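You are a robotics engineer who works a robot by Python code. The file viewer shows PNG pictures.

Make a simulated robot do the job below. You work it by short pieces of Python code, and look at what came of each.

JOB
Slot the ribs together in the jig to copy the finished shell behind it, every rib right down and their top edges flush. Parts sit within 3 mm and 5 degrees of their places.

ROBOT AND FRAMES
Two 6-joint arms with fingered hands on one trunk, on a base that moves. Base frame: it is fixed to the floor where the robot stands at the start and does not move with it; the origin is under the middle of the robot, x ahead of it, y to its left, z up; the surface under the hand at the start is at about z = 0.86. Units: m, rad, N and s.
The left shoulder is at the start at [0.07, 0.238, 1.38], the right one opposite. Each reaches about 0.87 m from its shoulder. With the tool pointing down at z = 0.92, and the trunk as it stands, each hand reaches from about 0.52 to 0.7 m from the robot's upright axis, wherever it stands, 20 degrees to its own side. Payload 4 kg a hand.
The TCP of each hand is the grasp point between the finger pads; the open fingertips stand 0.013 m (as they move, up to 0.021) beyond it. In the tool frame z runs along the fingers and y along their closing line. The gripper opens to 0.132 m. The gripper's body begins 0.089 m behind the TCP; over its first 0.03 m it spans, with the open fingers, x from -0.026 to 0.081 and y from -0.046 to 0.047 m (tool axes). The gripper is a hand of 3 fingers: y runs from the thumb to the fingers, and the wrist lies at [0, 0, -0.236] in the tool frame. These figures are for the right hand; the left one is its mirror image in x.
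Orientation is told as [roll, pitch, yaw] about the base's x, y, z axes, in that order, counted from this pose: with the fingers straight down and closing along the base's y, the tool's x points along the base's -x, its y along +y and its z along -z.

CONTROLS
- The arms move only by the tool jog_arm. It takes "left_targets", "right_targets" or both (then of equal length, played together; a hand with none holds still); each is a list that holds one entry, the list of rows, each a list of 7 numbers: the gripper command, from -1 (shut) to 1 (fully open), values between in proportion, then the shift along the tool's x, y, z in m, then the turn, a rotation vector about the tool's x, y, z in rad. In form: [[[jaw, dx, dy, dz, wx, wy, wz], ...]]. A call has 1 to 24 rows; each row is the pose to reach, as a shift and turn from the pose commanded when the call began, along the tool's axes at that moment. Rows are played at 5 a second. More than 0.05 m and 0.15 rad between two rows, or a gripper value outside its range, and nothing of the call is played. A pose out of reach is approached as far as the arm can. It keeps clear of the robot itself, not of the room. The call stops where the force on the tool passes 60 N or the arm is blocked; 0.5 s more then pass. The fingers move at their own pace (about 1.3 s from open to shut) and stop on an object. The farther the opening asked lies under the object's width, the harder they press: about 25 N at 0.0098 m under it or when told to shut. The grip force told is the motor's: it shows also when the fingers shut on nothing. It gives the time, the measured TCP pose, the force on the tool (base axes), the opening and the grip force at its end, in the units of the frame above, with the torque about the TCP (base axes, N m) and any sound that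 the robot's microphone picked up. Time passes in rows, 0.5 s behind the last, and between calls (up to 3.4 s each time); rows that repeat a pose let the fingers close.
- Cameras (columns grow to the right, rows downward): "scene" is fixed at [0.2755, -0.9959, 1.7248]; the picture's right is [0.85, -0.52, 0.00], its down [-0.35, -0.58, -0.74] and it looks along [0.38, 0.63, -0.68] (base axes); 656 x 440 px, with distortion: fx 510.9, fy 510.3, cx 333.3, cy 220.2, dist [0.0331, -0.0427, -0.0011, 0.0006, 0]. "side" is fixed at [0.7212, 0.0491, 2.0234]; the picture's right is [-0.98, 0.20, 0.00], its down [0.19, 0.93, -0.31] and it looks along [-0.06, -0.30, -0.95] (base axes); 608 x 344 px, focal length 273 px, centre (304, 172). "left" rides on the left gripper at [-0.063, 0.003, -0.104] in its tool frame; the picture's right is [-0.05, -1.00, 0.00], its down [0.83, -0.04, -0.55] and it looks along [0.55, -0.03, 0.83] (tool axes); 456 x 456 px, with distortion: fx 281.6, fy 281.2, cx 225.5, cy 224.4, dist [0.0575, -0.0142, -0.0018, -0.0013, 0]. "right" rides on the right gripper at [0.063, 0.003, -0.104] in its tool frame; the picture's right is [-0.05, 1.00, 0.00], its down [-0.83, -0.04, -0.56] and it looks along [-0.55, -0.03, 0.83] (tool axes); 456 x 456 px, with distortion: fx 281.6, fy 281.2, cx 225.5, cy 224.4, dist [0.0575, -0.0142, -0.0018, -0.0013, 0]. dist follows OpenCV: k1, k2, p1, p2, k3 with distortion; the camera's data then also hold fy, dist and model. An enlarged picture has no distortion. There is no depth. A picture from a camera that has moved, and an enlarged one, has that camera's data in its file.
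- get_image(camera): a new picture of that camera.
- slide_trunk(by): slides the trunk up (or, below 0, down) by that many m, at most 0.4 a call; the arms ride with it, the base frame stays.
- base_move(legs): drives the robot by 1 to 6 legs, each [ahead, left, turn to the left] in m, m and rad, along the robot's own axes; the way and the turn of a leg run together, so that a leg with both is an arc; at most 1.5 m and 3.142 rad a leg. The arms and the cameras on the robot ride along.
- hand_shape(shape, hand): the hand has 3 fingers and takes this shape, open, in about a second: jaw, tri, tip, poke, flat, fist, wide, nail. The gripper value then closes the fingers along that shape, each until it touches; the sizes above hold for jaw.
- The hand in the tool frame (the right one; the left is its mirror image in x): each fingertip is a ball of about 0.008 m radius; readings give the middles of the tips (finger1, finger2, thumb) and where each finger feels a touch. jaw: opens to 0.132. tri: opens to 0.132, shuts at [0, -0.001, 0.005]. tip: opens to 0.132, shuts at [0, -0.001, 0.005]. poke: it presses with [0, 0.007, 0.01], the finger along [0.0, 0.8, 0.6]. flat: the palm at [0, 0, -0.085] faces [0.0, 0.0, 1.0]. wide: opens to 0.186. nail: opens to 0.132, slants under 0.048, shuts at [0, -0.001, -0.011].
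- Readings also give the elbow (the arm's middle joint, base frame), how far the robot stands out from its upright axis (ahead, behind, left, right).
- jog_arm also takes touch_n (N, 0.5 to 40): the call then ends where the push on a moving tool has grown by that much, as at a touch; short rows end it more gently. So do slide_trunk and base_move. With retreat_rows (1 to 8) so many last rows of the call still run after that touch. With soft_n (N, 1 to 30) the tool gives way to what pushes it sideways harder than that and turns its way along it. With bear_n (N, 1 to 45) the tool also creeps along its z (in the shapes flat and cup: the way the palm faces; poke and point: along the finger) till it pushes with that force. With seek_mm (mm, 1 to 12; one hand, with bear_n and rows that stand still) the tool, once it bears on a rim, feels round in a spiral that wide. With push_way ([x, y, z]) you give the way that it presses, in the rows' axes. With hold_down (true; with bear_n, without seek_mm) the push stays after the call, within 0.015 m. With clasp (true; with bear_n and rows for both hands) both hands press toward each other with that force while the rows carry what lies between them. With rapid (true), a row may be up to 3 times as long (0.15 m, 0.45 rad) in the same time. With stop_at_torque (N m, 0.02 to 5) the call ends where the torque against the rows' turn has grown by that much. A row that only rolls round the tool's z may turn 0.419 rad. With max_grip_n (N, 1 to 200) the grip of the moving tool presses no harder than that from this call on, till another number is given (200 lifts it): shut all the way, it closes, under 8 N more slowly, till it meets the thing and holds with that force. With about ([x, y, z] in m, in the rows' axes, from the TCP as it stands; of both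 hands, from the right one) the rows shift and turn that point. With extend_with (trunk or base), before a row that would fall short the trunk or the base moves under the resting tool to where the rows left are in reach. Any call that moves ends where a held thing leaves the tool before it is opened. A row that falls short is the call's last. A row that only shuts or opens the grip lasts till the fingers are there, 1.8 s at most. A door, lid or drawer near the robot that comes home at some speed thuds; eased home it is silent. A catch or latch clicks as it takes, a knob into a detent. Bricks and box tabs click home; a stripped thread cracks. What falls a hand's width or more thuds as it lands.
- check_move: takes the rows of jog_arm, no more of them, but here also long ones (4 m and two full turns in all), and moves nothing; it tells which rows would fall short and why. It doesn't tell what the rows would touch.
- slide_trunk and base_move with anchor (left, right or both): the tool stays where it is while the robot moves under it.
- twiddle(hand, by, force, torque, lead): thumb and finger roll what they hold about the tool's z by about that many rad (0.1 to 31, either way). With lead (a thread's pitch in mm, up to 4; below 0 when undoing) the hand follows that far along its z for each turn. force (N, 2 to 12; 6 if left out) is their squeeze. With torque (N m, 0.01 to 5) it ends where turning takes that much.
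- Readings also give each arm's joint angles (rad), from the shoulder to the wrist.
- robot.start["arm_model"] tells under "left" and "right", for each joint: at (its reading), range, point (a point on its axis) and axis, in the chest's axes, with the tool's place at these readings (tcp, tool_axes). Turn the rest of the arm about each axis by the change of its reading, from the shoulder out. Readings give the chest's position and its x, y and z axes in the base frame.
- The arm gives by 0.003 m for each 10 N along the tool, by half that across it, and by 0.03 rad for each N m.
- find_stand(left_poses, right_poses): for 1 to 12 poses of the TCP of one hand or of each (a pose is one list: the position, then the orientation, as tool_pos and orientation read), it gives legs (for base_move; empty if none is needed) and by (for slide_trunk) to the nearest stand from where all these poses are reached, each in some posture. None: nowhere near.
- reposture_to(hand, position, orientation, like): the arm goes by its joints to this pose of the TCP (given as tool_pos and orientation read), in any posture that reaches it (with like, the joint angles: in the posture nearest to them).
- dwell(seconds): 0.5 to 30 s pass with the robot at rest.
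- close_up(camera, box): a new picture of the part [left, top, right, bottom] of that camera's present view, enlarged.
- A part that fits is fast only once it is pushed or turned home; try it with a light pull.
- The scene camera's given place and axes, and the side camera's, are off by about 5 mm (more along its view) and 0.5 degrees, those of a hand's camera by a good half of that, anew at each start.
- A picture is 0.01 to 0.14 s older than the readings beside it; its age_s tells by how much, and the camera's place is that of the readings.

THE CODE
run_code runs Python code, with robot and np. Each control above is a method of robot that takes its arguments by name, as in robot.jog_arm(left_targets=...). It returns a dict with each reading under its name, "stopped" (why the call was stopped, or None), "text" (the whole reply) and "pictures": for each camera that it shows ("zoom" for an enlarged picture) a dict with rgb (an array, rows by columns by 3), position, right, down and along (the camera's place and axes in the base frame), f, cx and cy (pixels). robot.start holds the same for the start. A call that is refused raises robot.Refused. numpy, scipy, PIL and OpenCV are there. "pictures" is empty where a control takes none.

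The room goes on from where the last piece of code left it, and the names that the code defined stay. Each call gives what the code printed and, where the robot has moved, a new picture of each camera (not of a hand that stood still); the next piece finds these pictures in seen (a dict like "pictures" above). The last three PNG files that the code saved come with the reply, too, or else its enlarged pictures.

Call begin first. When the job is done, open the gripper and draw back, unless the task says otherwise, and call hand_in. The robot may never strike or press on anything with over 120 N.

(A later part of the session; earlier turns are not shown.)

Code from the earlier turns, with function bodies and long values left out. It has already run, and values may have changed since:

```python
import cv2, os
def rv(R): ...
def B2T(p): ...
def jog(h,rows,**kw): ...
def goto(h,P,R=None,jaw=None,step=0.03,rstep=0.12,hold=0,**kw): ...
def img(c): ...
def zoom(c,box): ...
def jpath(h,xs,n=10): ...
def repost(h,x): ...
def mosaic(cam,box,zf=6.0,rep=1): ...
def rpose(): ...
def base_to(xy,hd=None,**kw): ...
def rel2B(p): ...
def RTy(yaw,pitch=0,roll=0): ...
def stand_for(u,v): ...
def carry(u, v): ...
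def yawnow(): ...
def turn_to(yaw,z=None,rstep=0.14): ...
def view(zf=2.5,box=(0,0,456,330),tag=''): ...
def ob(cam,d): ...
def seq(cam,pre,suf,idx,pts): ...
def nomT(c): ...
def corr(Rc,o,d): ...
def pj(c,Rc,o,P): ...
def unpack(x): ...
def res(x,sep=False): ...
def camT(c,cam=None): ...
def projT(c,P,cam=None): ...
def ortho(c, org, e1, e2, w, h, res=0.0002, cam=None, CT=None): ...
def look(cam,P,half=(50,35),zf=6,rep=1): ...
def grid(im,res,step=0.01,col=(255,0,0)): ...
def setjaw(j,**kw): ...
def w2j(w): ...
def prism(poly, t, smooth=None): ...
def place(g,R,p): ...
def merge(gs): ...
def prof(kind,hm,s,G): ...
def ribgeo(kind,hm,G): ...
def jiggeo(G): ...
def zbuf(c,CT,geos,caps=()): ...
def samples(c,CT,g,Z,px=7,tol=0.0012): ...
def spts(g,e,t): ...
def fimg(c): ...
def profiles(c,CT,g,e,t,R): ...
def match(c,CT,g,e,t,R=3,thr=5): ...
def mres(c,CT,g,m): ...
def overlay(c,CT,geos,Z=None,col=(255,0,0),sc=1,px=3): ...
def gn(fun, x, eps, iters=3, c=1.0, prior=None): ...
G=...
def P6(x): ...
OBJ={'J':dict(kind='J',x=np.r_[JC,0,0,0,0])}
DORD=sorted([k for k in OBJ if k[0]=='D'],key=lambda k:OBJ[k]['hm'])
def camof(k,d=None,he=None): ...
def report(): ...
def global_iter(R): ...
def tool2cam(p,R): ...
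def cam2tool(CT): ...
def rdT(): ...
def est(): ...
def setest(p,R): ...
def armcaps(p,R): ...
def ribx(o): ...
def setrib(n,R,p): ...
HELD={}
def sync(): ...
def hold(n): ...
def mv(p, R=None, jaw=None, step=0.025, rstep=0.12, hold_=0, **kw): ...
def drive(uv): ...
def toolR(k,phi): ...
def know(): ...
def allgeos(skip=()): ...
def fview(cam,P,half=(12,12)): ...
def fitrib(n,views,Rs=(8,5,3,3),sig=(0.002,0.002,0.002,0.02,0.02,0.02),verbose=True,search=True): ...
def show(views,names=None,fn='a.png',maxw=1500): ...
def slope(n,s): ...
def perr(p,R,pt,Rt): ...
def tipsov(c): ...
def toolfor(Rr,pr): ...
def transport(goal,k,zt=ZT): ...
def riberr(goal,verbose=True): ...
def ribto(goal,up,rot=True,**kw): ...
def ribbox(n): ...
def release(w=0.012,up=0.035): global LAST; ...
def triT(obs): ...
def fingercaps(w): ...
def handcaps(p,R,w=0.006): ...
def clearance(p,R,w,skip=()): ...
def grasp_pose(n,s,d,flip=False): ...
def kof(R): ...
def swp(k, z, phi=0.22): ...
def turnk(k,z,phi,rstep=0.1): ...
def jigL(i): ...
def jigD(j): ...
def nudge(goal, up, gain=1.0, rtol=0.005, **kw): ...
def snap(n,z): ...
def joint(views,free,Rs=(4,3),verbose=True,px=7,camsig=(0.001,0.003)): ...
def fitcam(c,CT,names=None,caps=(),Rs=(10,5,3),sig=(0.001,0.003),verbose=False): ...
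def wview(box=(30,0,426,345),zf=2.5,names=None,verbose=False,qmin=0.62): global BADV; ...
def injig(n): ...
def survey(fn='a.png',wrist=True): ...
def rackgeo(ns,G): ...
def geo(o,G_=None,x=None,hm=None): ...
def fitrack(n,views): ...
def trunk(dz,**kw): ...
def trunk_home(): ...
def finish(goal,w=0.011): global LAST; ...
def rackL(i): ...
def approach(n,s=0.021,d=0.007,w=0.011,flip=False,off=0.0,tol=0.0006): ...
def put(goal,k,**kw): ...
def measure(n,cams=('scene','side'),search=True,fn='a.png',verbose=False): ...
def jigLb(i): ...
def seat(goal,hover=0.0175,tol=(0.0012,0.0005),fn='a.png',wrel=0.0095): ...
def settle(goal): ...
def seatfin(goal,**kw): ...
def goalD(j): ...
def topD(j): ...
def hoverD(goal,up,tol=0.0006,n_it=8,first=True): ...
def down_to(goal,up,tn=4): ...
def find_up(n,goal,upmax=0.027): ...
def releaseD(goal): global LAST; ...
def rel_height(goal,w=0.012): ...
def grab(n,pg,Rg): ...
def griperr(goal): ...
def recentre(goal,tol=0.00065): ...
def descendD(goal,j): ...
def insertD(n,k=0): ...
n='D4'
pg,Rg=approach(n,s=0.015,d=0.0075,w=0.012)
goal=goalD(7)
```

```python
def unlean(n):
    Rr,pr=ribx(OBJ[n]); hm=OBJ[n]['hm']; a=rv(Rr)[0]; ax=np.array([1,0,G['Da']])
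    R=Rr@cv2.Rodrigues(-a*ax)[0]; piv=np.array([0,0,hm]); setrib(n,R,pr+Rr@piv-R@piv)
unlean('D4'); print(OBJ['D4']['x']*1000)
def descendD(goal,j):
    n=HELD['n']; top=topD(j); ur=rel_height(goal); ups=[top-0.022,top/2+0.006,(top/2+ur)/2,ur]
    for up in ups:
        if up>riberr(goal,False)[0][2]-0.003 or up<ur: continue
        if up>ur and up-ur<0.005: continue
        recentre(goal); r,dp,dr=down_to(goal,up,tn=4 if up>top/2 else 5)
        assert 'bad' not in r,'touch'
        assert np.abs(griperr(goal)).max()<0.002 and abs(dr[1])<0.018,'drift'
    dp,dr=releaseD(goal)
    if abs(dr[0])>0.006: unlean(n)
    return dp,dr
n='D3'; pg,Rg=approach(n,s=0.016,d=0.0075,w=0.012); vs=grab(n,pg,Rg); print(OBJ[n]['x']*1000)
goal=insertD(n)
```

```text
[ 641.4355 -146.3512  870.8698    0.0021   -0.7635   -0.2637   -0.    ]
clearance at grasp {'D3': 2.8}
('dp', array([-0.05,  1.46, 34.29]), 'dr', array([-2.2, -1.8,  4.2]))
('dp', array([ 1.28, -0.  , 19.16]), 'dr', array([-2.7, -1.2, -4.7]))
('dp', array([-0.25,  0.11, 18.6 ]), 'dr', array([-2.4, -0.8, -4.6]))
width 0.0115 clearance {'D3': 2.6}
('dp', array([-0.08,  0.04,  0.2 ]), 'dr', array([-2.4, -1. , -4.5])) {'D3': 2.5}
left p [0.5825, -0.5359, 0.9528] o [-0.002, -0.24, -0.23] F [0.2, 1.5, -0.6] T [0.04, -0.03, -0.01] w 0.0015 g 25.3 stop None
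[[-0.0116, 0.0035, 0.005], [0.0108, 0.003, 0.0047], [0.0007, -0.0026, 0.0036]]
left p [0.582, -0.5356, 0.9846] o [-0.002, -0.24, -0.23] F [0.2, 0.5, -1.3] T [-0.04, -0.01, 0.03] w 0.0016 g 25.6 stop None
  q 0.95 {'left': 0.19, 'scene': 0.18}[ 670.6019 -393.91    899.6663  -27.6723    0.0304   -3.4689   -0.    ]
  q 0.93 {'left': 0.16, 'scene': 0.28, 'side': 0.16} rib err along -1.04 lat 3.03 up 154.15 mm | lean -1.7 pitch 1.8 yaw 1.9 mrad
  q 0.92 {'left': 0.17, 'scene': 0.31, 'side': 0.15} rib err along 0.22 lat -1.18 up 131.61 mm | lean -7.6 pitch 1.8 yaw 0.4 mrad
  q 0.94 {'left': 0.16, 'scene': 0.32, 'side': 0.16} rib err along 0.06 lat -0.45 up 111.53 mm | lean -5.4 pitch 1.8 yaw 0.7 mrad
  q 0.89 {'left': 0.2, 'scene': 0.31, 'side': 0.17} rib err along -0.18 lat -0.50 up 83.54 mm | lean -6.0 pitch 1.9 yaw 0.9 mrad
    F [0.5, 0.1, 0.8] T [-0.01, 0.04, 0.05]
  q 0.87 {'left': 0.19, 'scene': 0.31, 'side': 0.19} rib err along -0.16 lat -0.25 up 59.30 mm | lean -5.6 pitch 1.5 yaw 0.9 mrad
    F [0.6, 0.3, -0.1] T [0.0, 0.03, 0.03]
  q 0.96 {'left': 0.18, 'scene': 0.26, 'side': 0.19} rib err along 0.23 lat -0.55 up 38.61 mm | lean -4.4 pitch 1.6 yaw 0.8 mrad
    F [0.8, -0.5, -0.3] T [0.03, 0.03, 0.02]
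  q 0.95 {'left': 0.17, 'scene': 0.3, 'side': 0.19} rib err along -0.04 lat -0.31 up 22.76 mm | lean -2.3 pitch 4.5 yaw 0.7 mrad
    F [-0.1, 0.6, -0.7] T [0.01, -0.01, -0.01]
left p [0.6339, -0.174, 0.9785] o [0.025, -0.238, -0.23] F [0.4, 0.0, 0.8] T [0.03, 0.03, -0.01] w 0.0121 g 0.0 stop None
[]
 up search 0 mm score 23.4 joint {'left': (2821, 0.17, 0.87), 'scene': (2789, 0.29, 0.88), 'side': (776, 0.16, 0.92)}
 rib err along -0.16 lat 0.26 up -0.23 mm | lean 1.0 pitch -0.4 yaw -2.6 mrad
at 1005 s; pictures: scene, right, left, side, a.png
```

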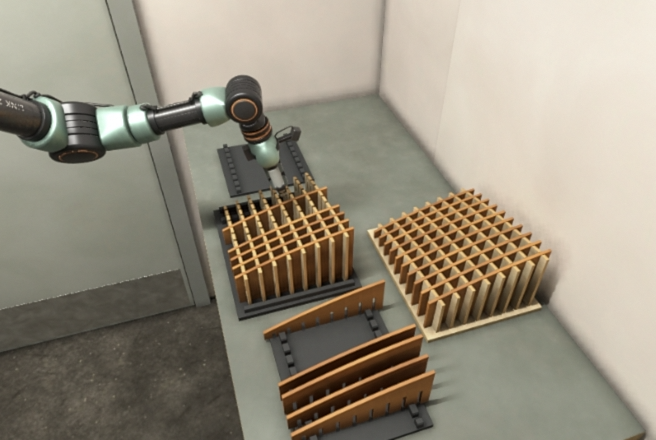

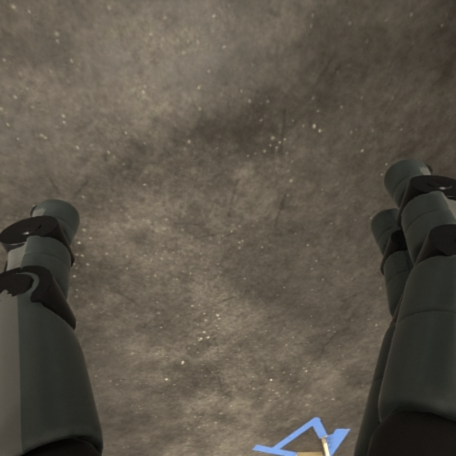

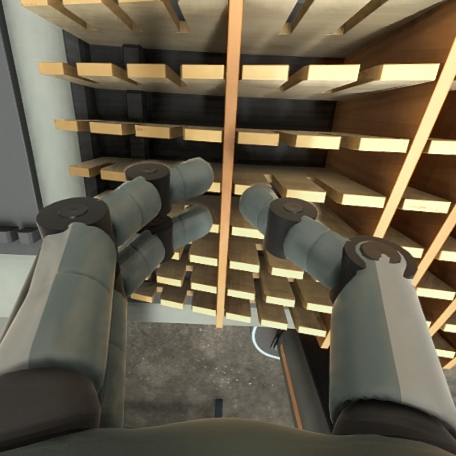

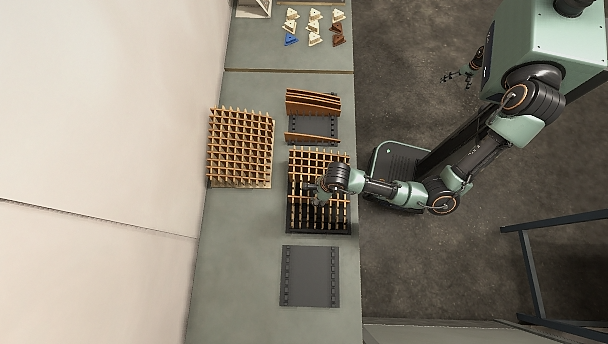

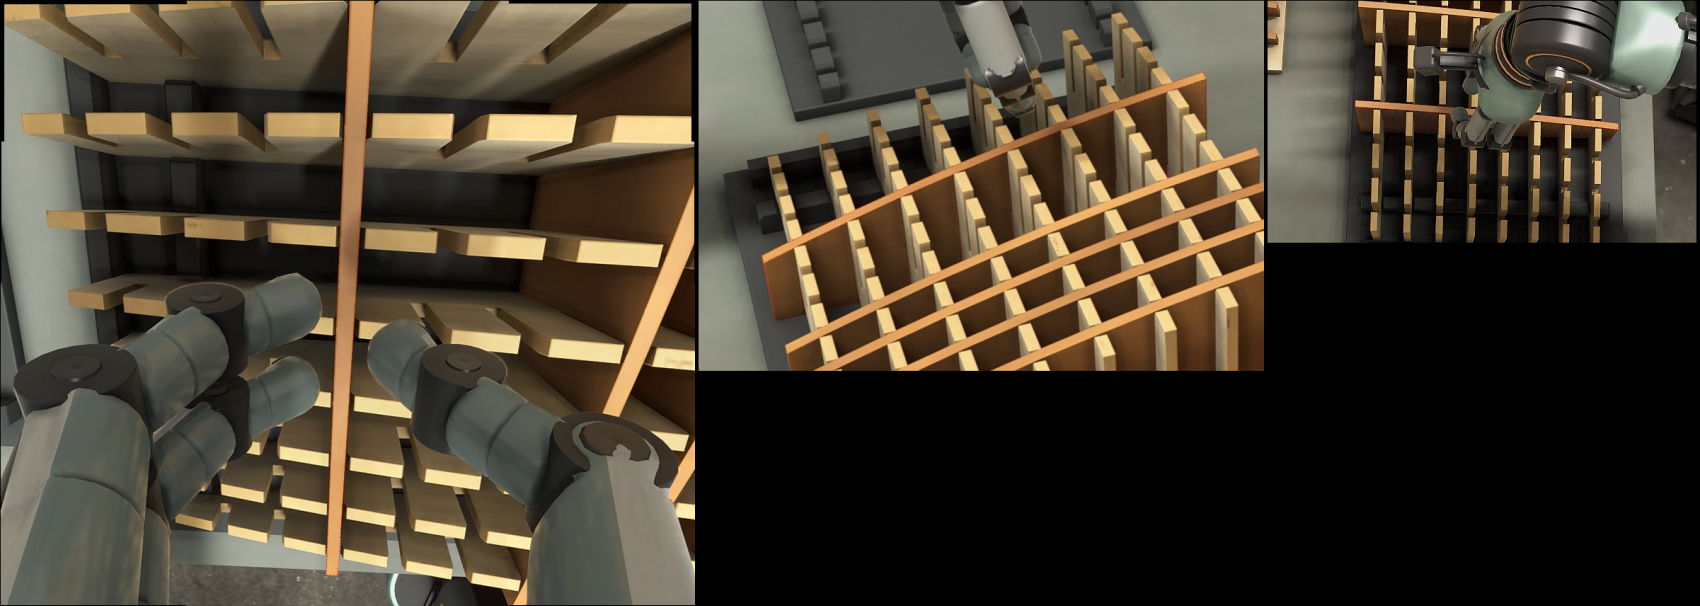

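```python
for d in (0.0058,0.0063):
    for off in (0.0008,0.0012):
        pg,Rg=grasp_pose('D6',0.015,d,True); print(d,off,clearance(pg+Rg[:,1]*off,Rg,0.0103))
n='D6'; pg,Rg=approach(n,s=0.015,d=0.006,w=0.0105,flip=True,off=0.0011,tol=0.0004)
vs=grab(n,pg,Rg); print(OBJ[n]['x']*1000); show(vs,['D5','D6','D7'],maxw=1700)
```

```text
0.0058 0.0008 {'D5': 0.5, 'D6': 1.5, 'D7': 7.5}
0.0058 0.0012 {'D5': 0.9, 'D6': 1.2, 'D7': 7.2}
0.0063 0.0008 {'D5': 0.3, 'D6': 1.5, 'D7': 7.1}
0.0063 0.0012 {'D5': 0.6, 'D6': 1.2, 'D7': 6.9}
clearance at grasp {'D5': 0.6, 'D6': 1.4, 'D7': 7.1}
('dp', array([-0.27,  3.2 , 34.2 ]), 'dr', array([-3.7,  3.1,  5.6]))
('dp', array([ 0.3 ,  0.62, 17.65]), 'dr', array([ 2.7,  0.7, -0.8]))
('dp', array([ 0.24,  0.74, 17.67]), 'dr', array([ 2.9,  0.9, -0.8]))
('dp', array([-0.65,  0.53, 18.84]), 'dr', array([ 3. ,  1.2, -0.7]))
('dp', array([-0.11, -0.  , 18.19]), 'dr', array([ 3.2,  1.4, -0.7]))
width 0.0108 clearance {'D5': 0.5, 'D6': 1.5, 'D7': 7.0}
('dp', array([0.29, 0.02, 0.01]), 'dr', array([ 3.1,  0.9, -0.7])) {'D5': 0.4, 'D6': 1.5, 'D7': 6.9}
left p [0.5627, -0.6149, 0.967] o [-0.001, 0.241, 2.914] F [0.0, 0.8, -0.1] T [0.02, -0.01, 0.0] w 0.0021 g 24.7 stop None
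[[-0.0123, 0.0031, 0.0045], [0.0117, 0.0036, 0.005], [-0.0002, -0.003, 0.0029]]
left p [0.5624, -0.614, 0.9965] o [-0.003, 0.241, 2.914] F [-0.6, 1.4, -0.4] T [0.04, 0.0, 0.0] w 0.0021 g 24.7 stop None
  q 0.90 {'left': 0.13, 'scene': 0.24}[ 670.8367 -468.7472  898.2879   32.9196   -1.09      7.9989    0.    ]
at 1034 s; pictures: scene, right, left, side, a.png
```

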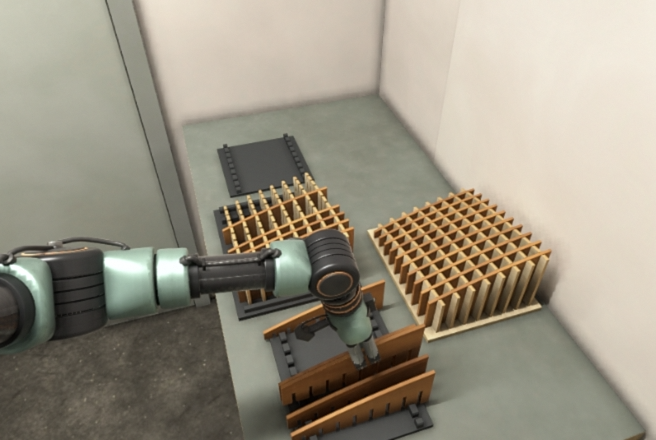

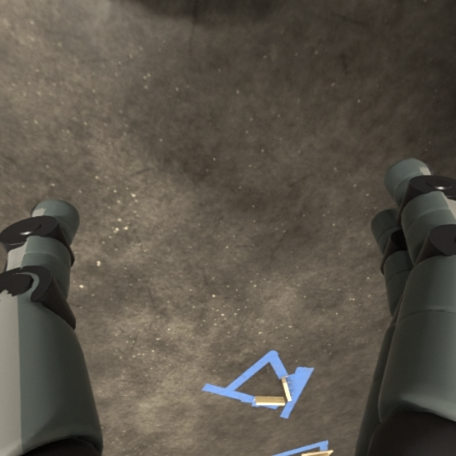

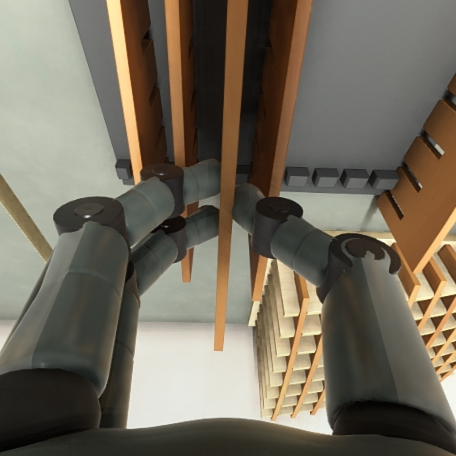

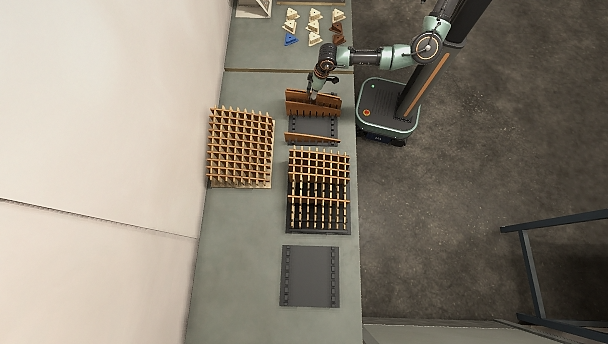

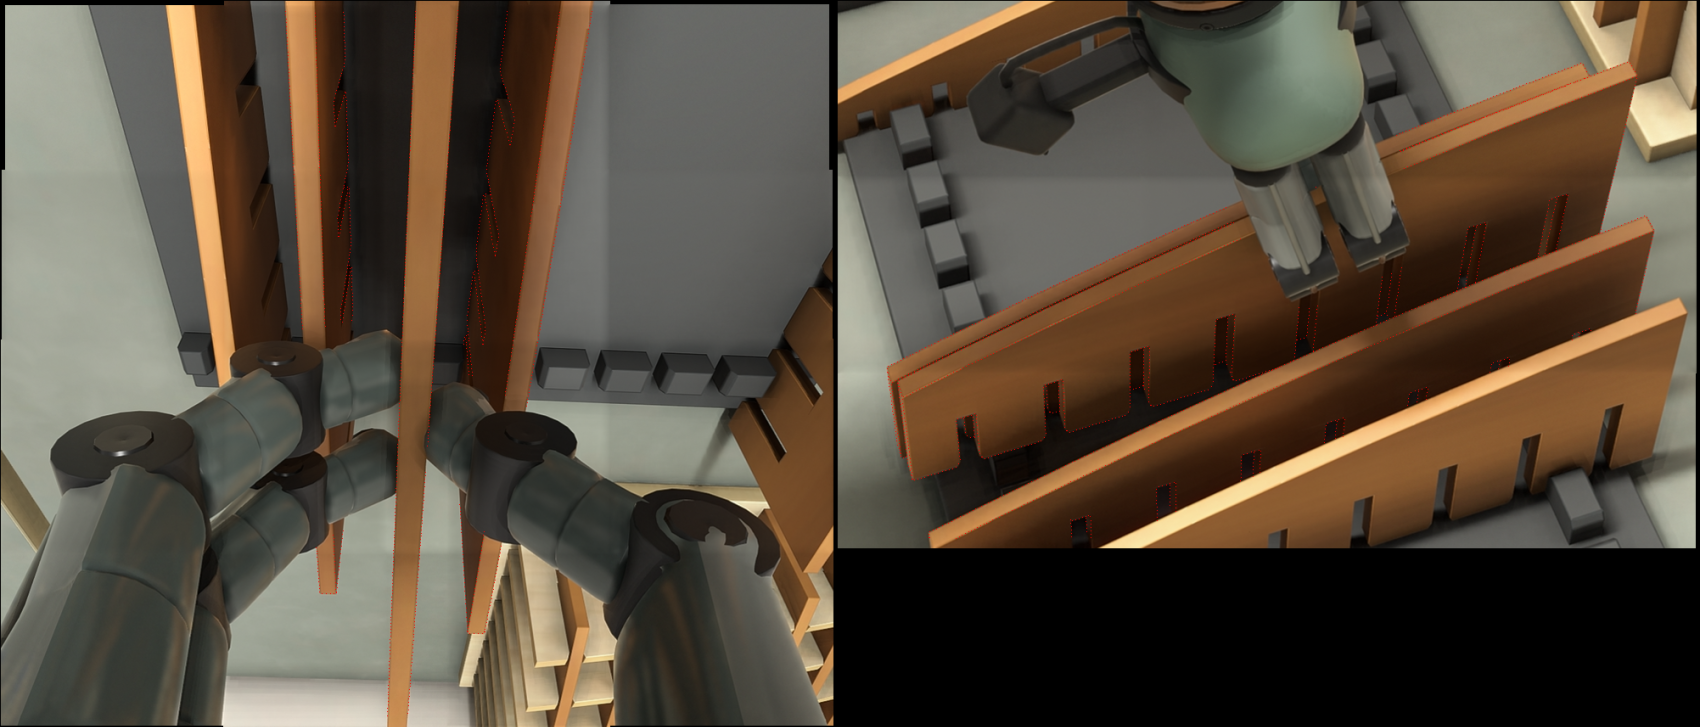

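```python
goal=insertD(n,k=-2)
```

```text
q 0.92 {'left': 0.23, 'scene': 0.3, 'side': 0.15} rib err along 2.79 lat -0.83 up 156.46 mm | lean 9.0 pitch -15.4 yaw 17.5 mrad
  q 0.90 {'left': 0.23, 'scene': 0.28, 'side': 0.14} rib err along 0.16 lat -0.03 up 125.12 mm | lean 3.7 pitch -3.2 yaw 0.4 mrad
  q 0.91 {'left': 0.23, 'scene': 0.28, 'side': 0.17} rib err along -0.34 lat -0.29 up 97.34 mm | lean 5.4 pitch -2.4 yaw 1.1 mrad
    F [0.8, 0.4, -0.4] T [-0.02, 0.0, -0.02]
   grip off by [-0.57 -0.8 ]
  q 0.91 {'left': 0.23, 'scene': 0.29, 'side': 0.15} rib err along 0.51 lat 0.56 up 96.95 mm | lean 4.9 pitch -4.0 yaw 0.9 mrad
  q 0.91 {'left': 0.25, 'scene': 0.3, 'side': 0.15} rib err along 0.35 lat 0.77 up 65.71 mm | lean 7.9 pitch 2.3 yaw -3.0 mrad
    F [0.2, 0.0, -0.7] T [0.02, -0.02, 0.01]
  q 0.89 {'left': 0.25, 'scene': 0.28, 'side': 0.18} rib err along 0.43 lat 1.58 up 39.62 mm | lean 17.5 pitch -2.3 yaw -0.4 mrad
    F [0.0, 0.8, 0.1] T [0.02, 0.02, 0.01]
  q 0.96 {'left': 0.25, 'scene': 0.27, 'side': 0.14} rib err along 0.24 lat 0.95 up 20.65 mm | lean 7.9 pitch -0.9 yaw 0.9 mrad
    F [-0.7, 0.1, -2.0] T [-0.02, 0.0, 0.03]
left p [0.6196, -0.2322, 0.9908] o [0.035, 0.229, 2.905] F [-0.3, 0.3, -0.4] T [0.02, -0.03, 0.02] w 0.0116 g 0.0 stop None
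[]
 up search 1 mm score 23.6 joint {'left': (2880, 0.27, 0.86), 'scene': (3121, 0.28, 0.88), 'side': (1044, 0.14, 0.92)}
 rib err along 0.20 lat 0.54 up -0.35 mm | lean 0.3 pitch -0.4 yaw -0.7 mrad
at 1059 s; pictures: scene, right, left, side, a.png
```

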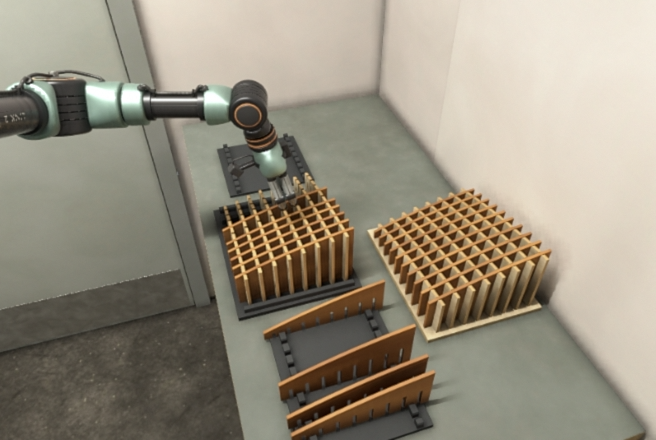

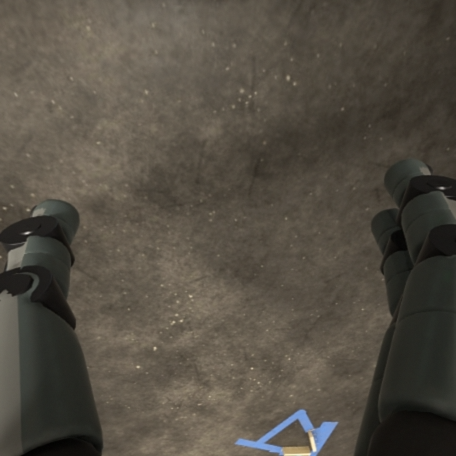

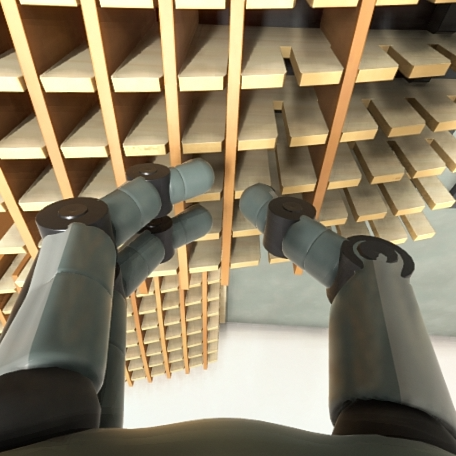

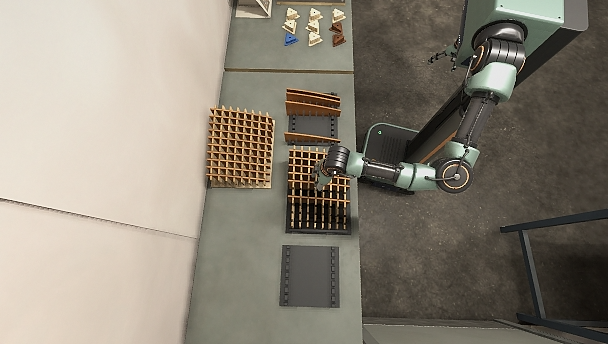

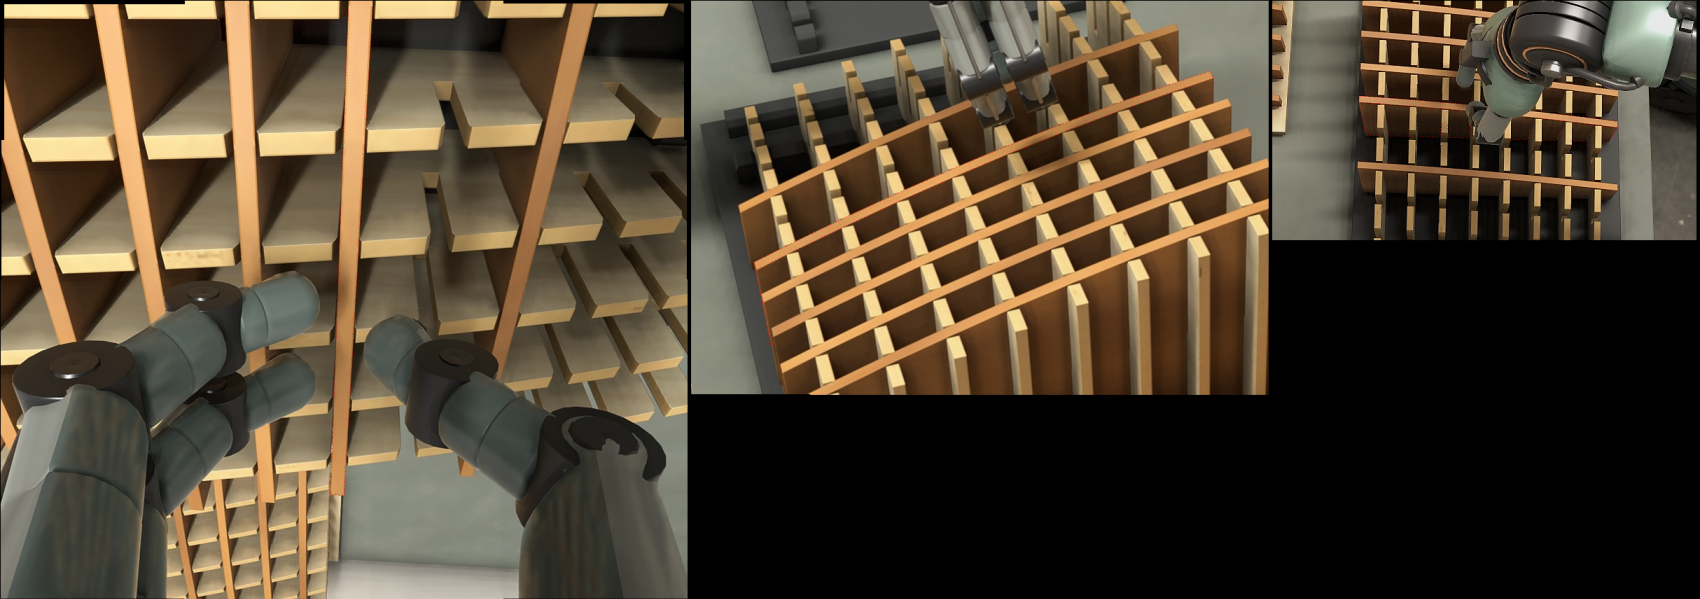

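```python
n='D5'; pg,Rg=approach(n,s=0.016,d=0.0075,w=0.012); vs=grab(n,pg,Rg); print(OBJ[n]['x']*1000)
goal=insertD(n)
```

```text
clearance at grasp {'D5': 2.8}
('dp', array([ 0.11,  3.16, 36.29]), 'dr', array([-1.1, -1.1,  0.6]))
('dp', array([ 0.83, -0.92, 18.54]), 'dr', array([-2.4, -1.9,  0.4]))
('dp', array([ 0.32, -0.41, 17.71]), 'dr', array([-2.1, -1.5,  0.5]))
width 0.0121 clearance {'D5': 2.4}
('dp', array([ 0.78, -0.5 , -0.19]), 'dr', array([-2.3, -1.9,  0.4])) {'D5': 2.3}
left p [0.5722, -0.5882, 0.959] o [-0.002, -0.242, -0.224] F [-0.3, 0.3, 1.0] T [0.03, -0.01, 0.02] w 0.0024 g 25.2 stop None
[[-0.0118, 0.0035, 0.0045], [0.012, 0.0033, 0.0049], [0.0003, -0.0025, 0.0024]]
left p [0.5713, -0.5874, 0.9913] o [-0.002, -0.242, -0.224] F [-0.8, -0.7, -1.0] T [0.0, 0.0, -0.02] w 0.0025 g 25.4 stop None
  q 0.95 {'left': 0.17, 'scene': 0.2}[ 670.7194 -447.7847  899.9267  -33.0952   -1.8863   -9.9712   -0.    ]
  q 0.92 {'left': 0.15, 'scene': 0.29, 'side': 0.16} rib err along 1.47 lat -1.53 up 155.62 mm | lean -5.1 pitch -3.2 yaw -3.0 mrad
  q 0.94 {'left': 0.15, 'scene': 0.27, 'side': 0.15} rib err along 0.28 lat 0.65 up 138.09 mm | lean -2.7 pitch -2.7 yaw -2.4 mrad
  q 0.91 {'left': 0.14, 'scene': 0.29, 'side': 0.14} rib err along 0.38 lat 0.40 up 119.07 mm | lean -3.7 pitch -3.0 yaw -2.7 mrad
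   grip off by [0.11 0.69]
  q 0.91 {'left': 0.15, 'scene': 0.3, 'side': 0.15} rib err along 0.24 lat -0.00 up 118.55 mm | lean 6.3 pitch -3.4 yaw 1.4 mrad
  q 0.90 {'left': 0.14, 'scene': 0.28, 'side': 0.14} rib err along -0.13 lat 0.23 up 90.65 mm | lean 8.1 pitch -3.5 yaw 1.7 mrad
    F [-0.2, -0.2, -1.1] T [0.0, 0.0, 0.0]
  q 0.90 {'left': 0.14, 'scene': 0.29, 'side': 0.14} rib err along -0.21 lat -0.06 up 61.73 mm | lean 7.7 pitch -4.6 yaw 1.7 mrad
    F [-0.4, -0.7, -1.6] T [0.01, 0.0, 0.01]
   grip off by [-0.63 -0.73]
  q 0.91 {'left': 0.13, 'scene': 0.28, 'side': 0.14} rib err along -0.05 lat 1.13 up 62.67 mm | lean 7.9 pitch -3.6 yaw 1.9 mrad
  q 0.94 {'left': 0.12, 'scene': 0.28, 'side': 0.15} rib err along 0.10 lat 0.86 up 39.18 mm | lean 7.6 pitch -3.7 yaw 1.9 mrad
    F [0.1, -0.5, -0.5] T [0.01, 0.02, 0.04]
  q 0.99 {'left': 0.12, 'scene': 0.28, 'side': 0.16} rib err along 0.30 lat 0.74 up 24.29 mm | lean 6.9 pitch -2.4 yaw 2.1 mrad
    F [-0.7, -0.5, 0.3] T [0.0, 0.01, 0.01]
left p [0.6299, -0.2019, 0.9878] o [0.03, -0.245, -0.224] F [0.8, -1.2, 0.1] T [0.01, 0.02, 0.0] w 0.0126 g 0.0 stop None
[]
 up search 0 mm score 24.1 joint {'left': (3044, 0.12, 0.92), 'scene': (3103, 0.28, 0.9), 'side': (909, 0.13, 0.94)}
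 rib err along 0.03 lat 0.32 up -0.20 mm | lean 3.8 pitch -0.2 yaw 2.4 mrad
at 1113 s; pictures: scene, right, left, side, a.png
```

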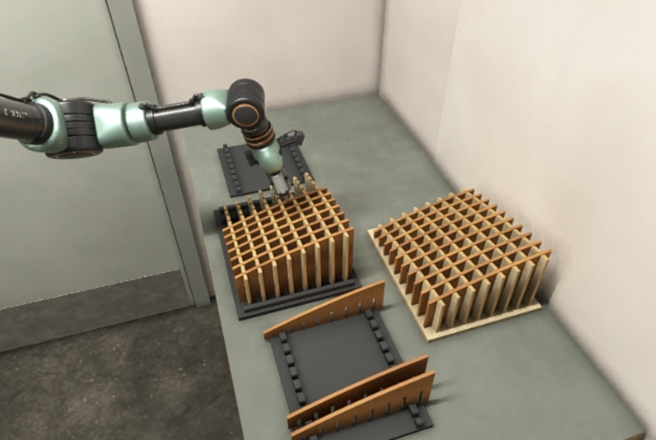

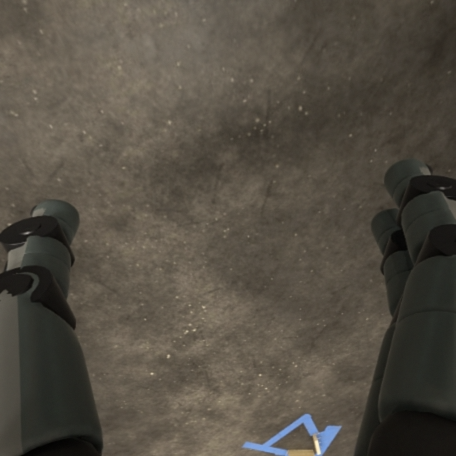

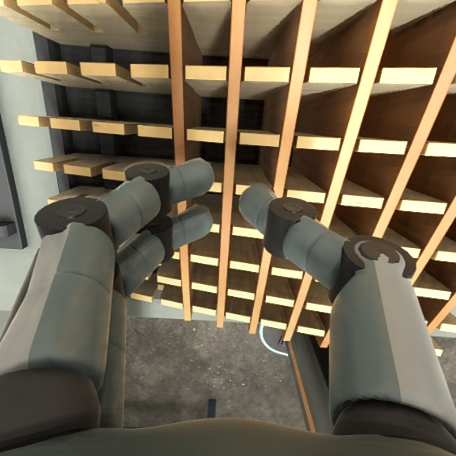

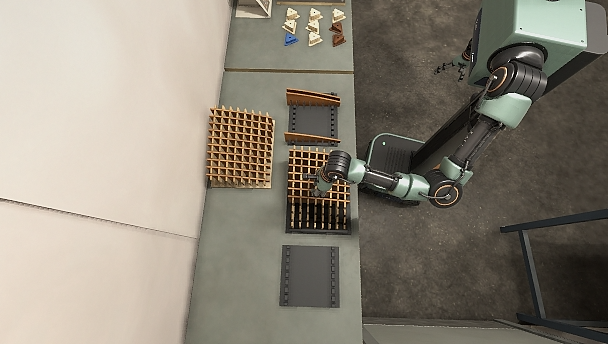

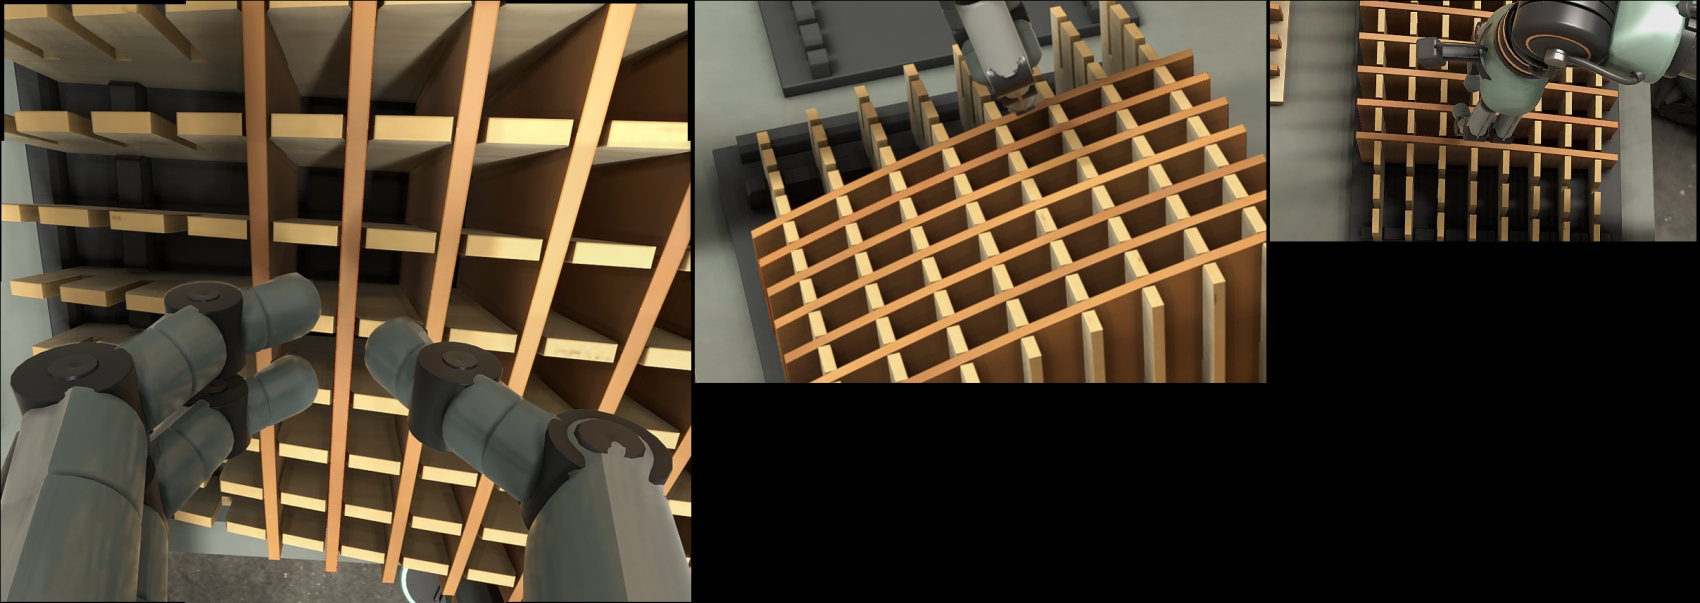

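```python
n='D7'; pg,Rg=approach(n,s=0.018,d=0.0065,w=0.0105,off=0.0008,tol=0.00045); vs=grab(n,pg,Rg); print(OBJ[n]['x']*1000); show(vs,['D7','D8'],'b.png',maxw=1300)
goal=insertD(n)
```

```text
clearance at grasp {'D7': 1.7, 'D8': 0.8}
('dp', array([ 0.22, -1.54, 36.06]), 'dr', array([ 4.3, -0.9,  0.8]))
('dp', array([ 0.21, -1.24, 17.32]), 'dr', array([-4.2,  2.3,  0.7]))
('dp', array([-0.25, -0.81, 17.41]), 'dr', array([-3.4,  3.2,  0.9]))
('dp', array([ 0.11,  0.84, 18.07]), 'dr', array([-3.6,  2.4,  1.1]))
('dp', array([ 0.1 ,  0.72, 18.03]), 'dr', array([-3.7,  2.5,  0.9]))
('dp', array([ 0.38, -0.14, 18.21]), 'dr', array([-3.7,  2.9,  0.9]))
width 0.0106 clearance {'D7': 1.8, 'D8': 0.7}
('dp', array([ 0.62, -0.19, -0.45]), 'dr', array([-3.8,  4.5,  1. ])) {'D7': 1.9, 'D8': 0.4}
left p [0.5605, -0.6402, 0.9459] o [-0.002, -0.234, -0.223] F [0.6, -0.2, -0.4] T [0.01, 0.01, 0.02] w 0.0026 g 24.8 stop None
[[-0.0121, 0.0013, 0.0044], [0.0117, 0.0024, 0.0052], [-0.0003, -0.0039, 0.0032]]
left p [0.5599, -0.6407, 0.9787] o [-0.002, -0.236, -0.223] F [0.2, 0.6, 0.1] T [0.02, 0.0, -0.01] w 0.0026 g 25.1 stop None
  q 0.91 {'left': 0.18, 'scene': 0.26}[ 670.0446 -501.5701  899.7092  -32.4665   -1.7448   -7.1872   -0.    ]
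  q 0.93 {'left': 0.13, 'scene': 0.27, 'side': 0.18} rib err along 1.12 lat 2.34 up 154.46 mm | lean -6.7 pitch -0.3 yaw -4.9 mrad
  q 0.95 {'left': 0.14, 'scene': 0.29, 'side': 0.16} rib err along -0.56 lat -0.63 up 122.70 mm | lean -3.0 pitch -1.1 yaw -5.3 mrad
  q 0.93 {'left': 0.14, 'scene': 0.29, 'side': 0.18} rib err along -0.06 lat 0.56 up 104.82 mm | lean -5.1 pitch -0.6 yaw 2.8 mrad
  q 0.93 {'left': 0.14, 'scene': 0.26, 'side': 0.2} rib err along 0.44 lat -0.31 up 104.79 mm | lean -5.2 pitch -1.1 yaw 3.0 mrad
  q 0.91 {'left': 0.16, 'scene': 0.31, 'side': 0.18} rib err along 0.56 lat -0.27 up 76.88 mm | lean -6.9 pitch -1.0 yaw 2.7 mrad
    F [0.3, -0.3, -0.4] T [-0.01, 0.0, 0.05]
  q 0.90 {'left': 0.16, 'scene': 0.27, 'side': 0.18} rib err along -0.02 lat -0.19 up 55.11 mm | lean -6.0 pitch -0.9 yaw 2.9 mrad
    F [-0.2, 0.9, -1.0] T [0.02, 0.0, -0.03]
  q 0.97 {'left': 0.14, 'scene': 0.27, 'side': 0.17} rib err along 0.28 lat -0.16 up 36.02 mm | lean 1.4 pitch 2.4 yaw 3.0 mrad
    F [0.7, 0.1, -0.2] T [0.03, 0.0, -0.01]
  q 0.97 {'left': 0.15, 'scene': 0.28, 'side': 0.15} rib err along 0.32 lat 0.00 up 23.52 mm | lean 1.5 pitch -0.6 yaw 0.7 mrad
    F [0.1, 0.3, -0.4] T [0.01, -0.04, 0.0]
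left p [0.6433, -0.1443, 0.9728] o [0.031, -0.235, -0.222] F [0.0, 0.5, -0.5] T [0.01, 0.01, 0.0] w 0.0125 g 0.0 stop None
[]
 up search 1 mm score 23.3 joint {'left': (2741, 0.15, 0.88), 'scene': (2623, 0.27, 0.91), 'side': (659, 0.15, 0.91)}
 rib err along 0.34 lat 0.55 up -0.38 mm | lean 2.2 pitch -0.2 yaw 0.6 mrad
at 1160 s; pictures: scene, right, left, side, b.png, a.png
```

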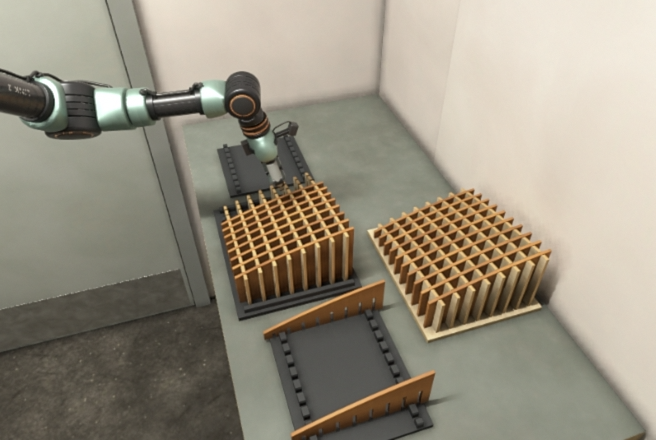

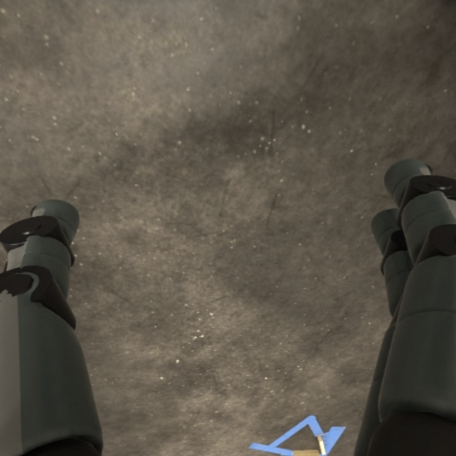

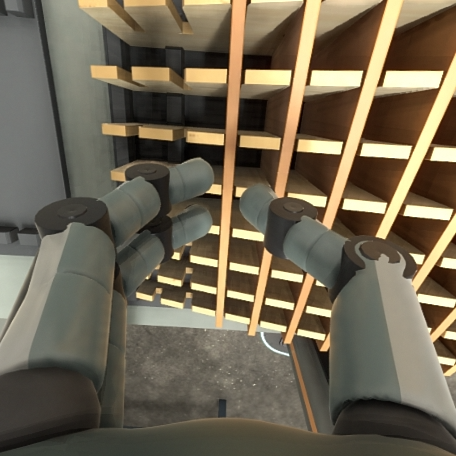

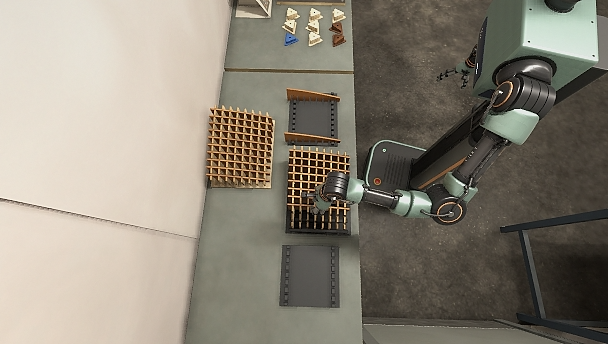

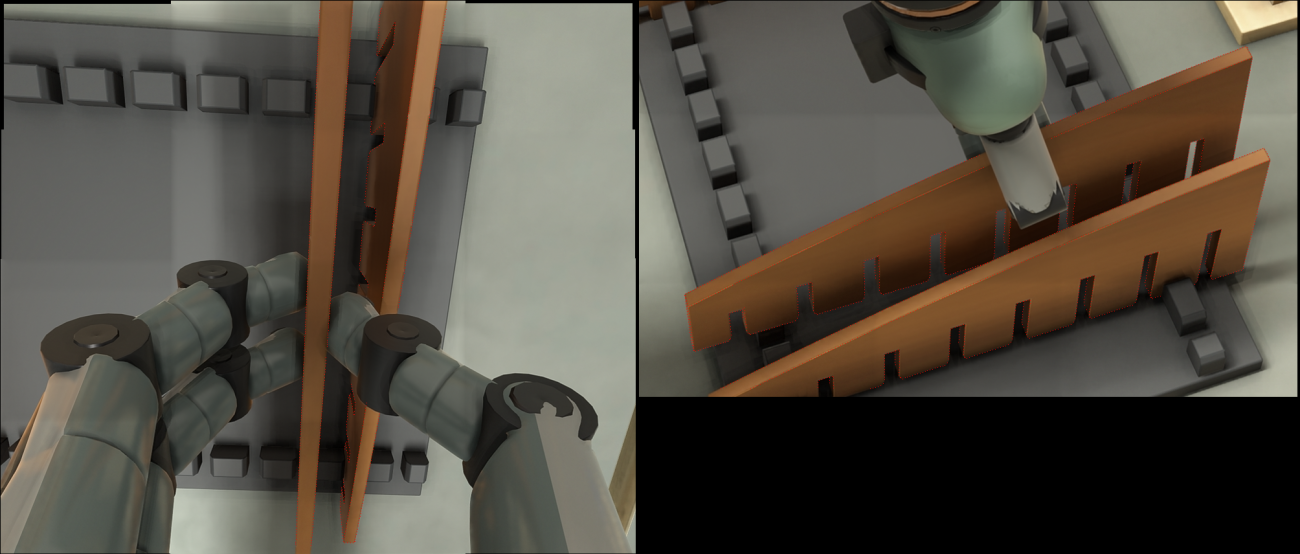

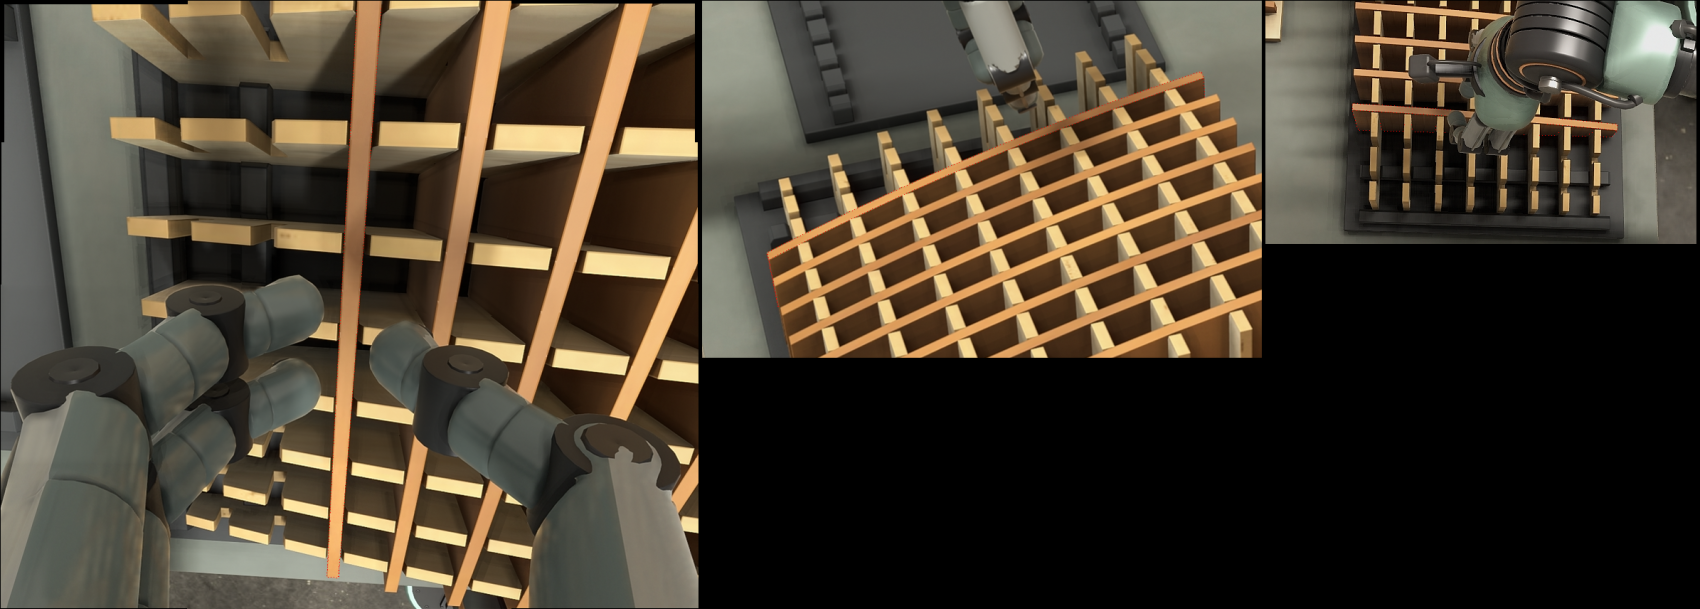

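```python
n='D8'; pg,Rg=approach(n,s=0.020,d=0.0068,w=0.012); vs=grab(n,pg,Rg); print(OBJ[n]['x']*1000)
goal=insertD(n)
```

```text
clearance at grasp {'D8': 2.8}
('dp', array([-0.71, -2.15, 35.67]), 'dr', array([4.9, 1.4, 0. ]))
('dp', array([ 1.06, -0.3 , 19.06]), 'dr', array([ 0.3, -3.6,  0.5]))
width 0.0127 clearance {'D8': 2.8}
('dp', array([ 1.32, -0.03, -0.12]), 'dr', array([ 0.3, -4.1,  0.5])) {'D8': 3.1}
left p [0.5575, -0.6674, 0.94] o [0.0, -0.24, -0.225] F [-0.4, 0.7, -0.1] T [0.05, -0.04, 0.05] w 0.0033 g 25.0 stop None
[[-0.012, 0.0021, 0.0058], [0.0114, 0.0016, 0.005], [0.0, -0.0041, 0.0033]]
left p [0.5574, -0.6675, 0.9703] o [0.0, -0.242, -0.225] F [-0.1, 0.9, 0.4] T [0.0, 0.01, -0.03] w 0.0034 g 24.8 stop None
 cam left n 635/680 med 0.45 q 0.58 d [-0.1  1.1 -0.6 -1.6  3.   0.9]
  q 0.94 {'left': 0.25, 'scene': 0.23}[ 670.7074 -527.4016  898.6609  -20.709    -1.0386   -7.9296   -0.    ]
  q 0.94 {'left': 0.13, 'scene': 0.29, 'side': 0.17} rib err along 0.10 lat -3.31 up 156.15 mm | lean 0.9 pitch 4.3 yaw -2.4 mrad
  q 0.95 {'left': 0.12, 'scene': 0.26, 'side': 0.16} rib err along -0.40 lat 0.07 up 115.74 mm | lean -1.8 pitch 4.0 yaw -2.8 mrad
  q 0.93 {'left': 0.12, 'scene': 0.25, 'side': 0.15} rib err along 1.08 lat 1.51 up 96.01 mm | lean -1.8 pitch 4.1 yaw -2.9 mrad
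  q 0.93 {'left': 0.13, 'scene': 0.26, 'side': 0.16} rib err along 0.37 lat 1.11 up 95.97 mm | lean -1.6 pitch 4.4 yaw -2.9 mrad
  q 0.93 {'left': 0.13, 'scene': 0.28, 'side': 0.16} rib err along 0.67 lat 0.32 up 96.92 mm | lean -2.8 pitch 4.5 yaw -1.5 mrad
  q 0.93 {'left': 0.13, 'scene': 0.26, 'side': 0.18} rib err along -0.08 lat -0.01 up 96.91 mm | lean -2.2 pitch 4.5 yaw -1.4 mrad
  q 0.92 {'left': 0.14, 'scene': 0.28, 'side': 0.17} rib err along -0.04 lat -0.13 up 68.36 mm | lean -6.3 pitch 3.8 yaw -2.1 mrad
    F [0.1, -0.1, -0.8] T [-0.04, -0.02, -0.01]
  q 0.87 {'left': 0.15, 'scene': 0.28, 'side': 0.17} rib err along -0.20 lat 0.38 up 51.06 mm | lean 10.9 pitch 3.4 yaw 2.1 mrad
    F [-0.5, 0.3, 0.2] T [0.01, -0.02, -0.01]
  q 0.92 {'left': 0.15, 'scene': 0.27, 'side': 0.17} rib err along 0.12 lat 0.84 up 33.28 mm | lean 11.9 pitch 2.9 yaw 4.5 mrad
    F [-0.8, -0.1, 0.3] T [0.02, 0.0, 0.04]
  q 0.97 {'left': 0.14, 'scene': 0.26, 'side': 0.18} rib err along 0.31 lat 0.60 up 21.77 mm | lean 12.3 pitch 1.8 yaw 3.9 mrad
    F [-0.1, 1.0, -0.7] T [0.04, -0.03, 0.02]
left p [0.6531, -0.1172, 0.9641] o [0.021, -0.238, -0.223] F [0.3, 0.6, 0.4] T [-0.02, 0.0, -0.03] w 0.0125 g 0.0 stop None
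[]
 up search 1 mm score 23.7 joint {'left': (2640, 0.14, 0.87), 'scene': (2335, 0.27, 0.9), 'side': (445, 0.15, 0.91)}
 rib err along -0.14 lat 0.50 up -0.40 mm | lean 1.9 pitch -0.4 yaw 1.2 mrad
at 1206 s; pictures: scene, right, left, side, a.png
```

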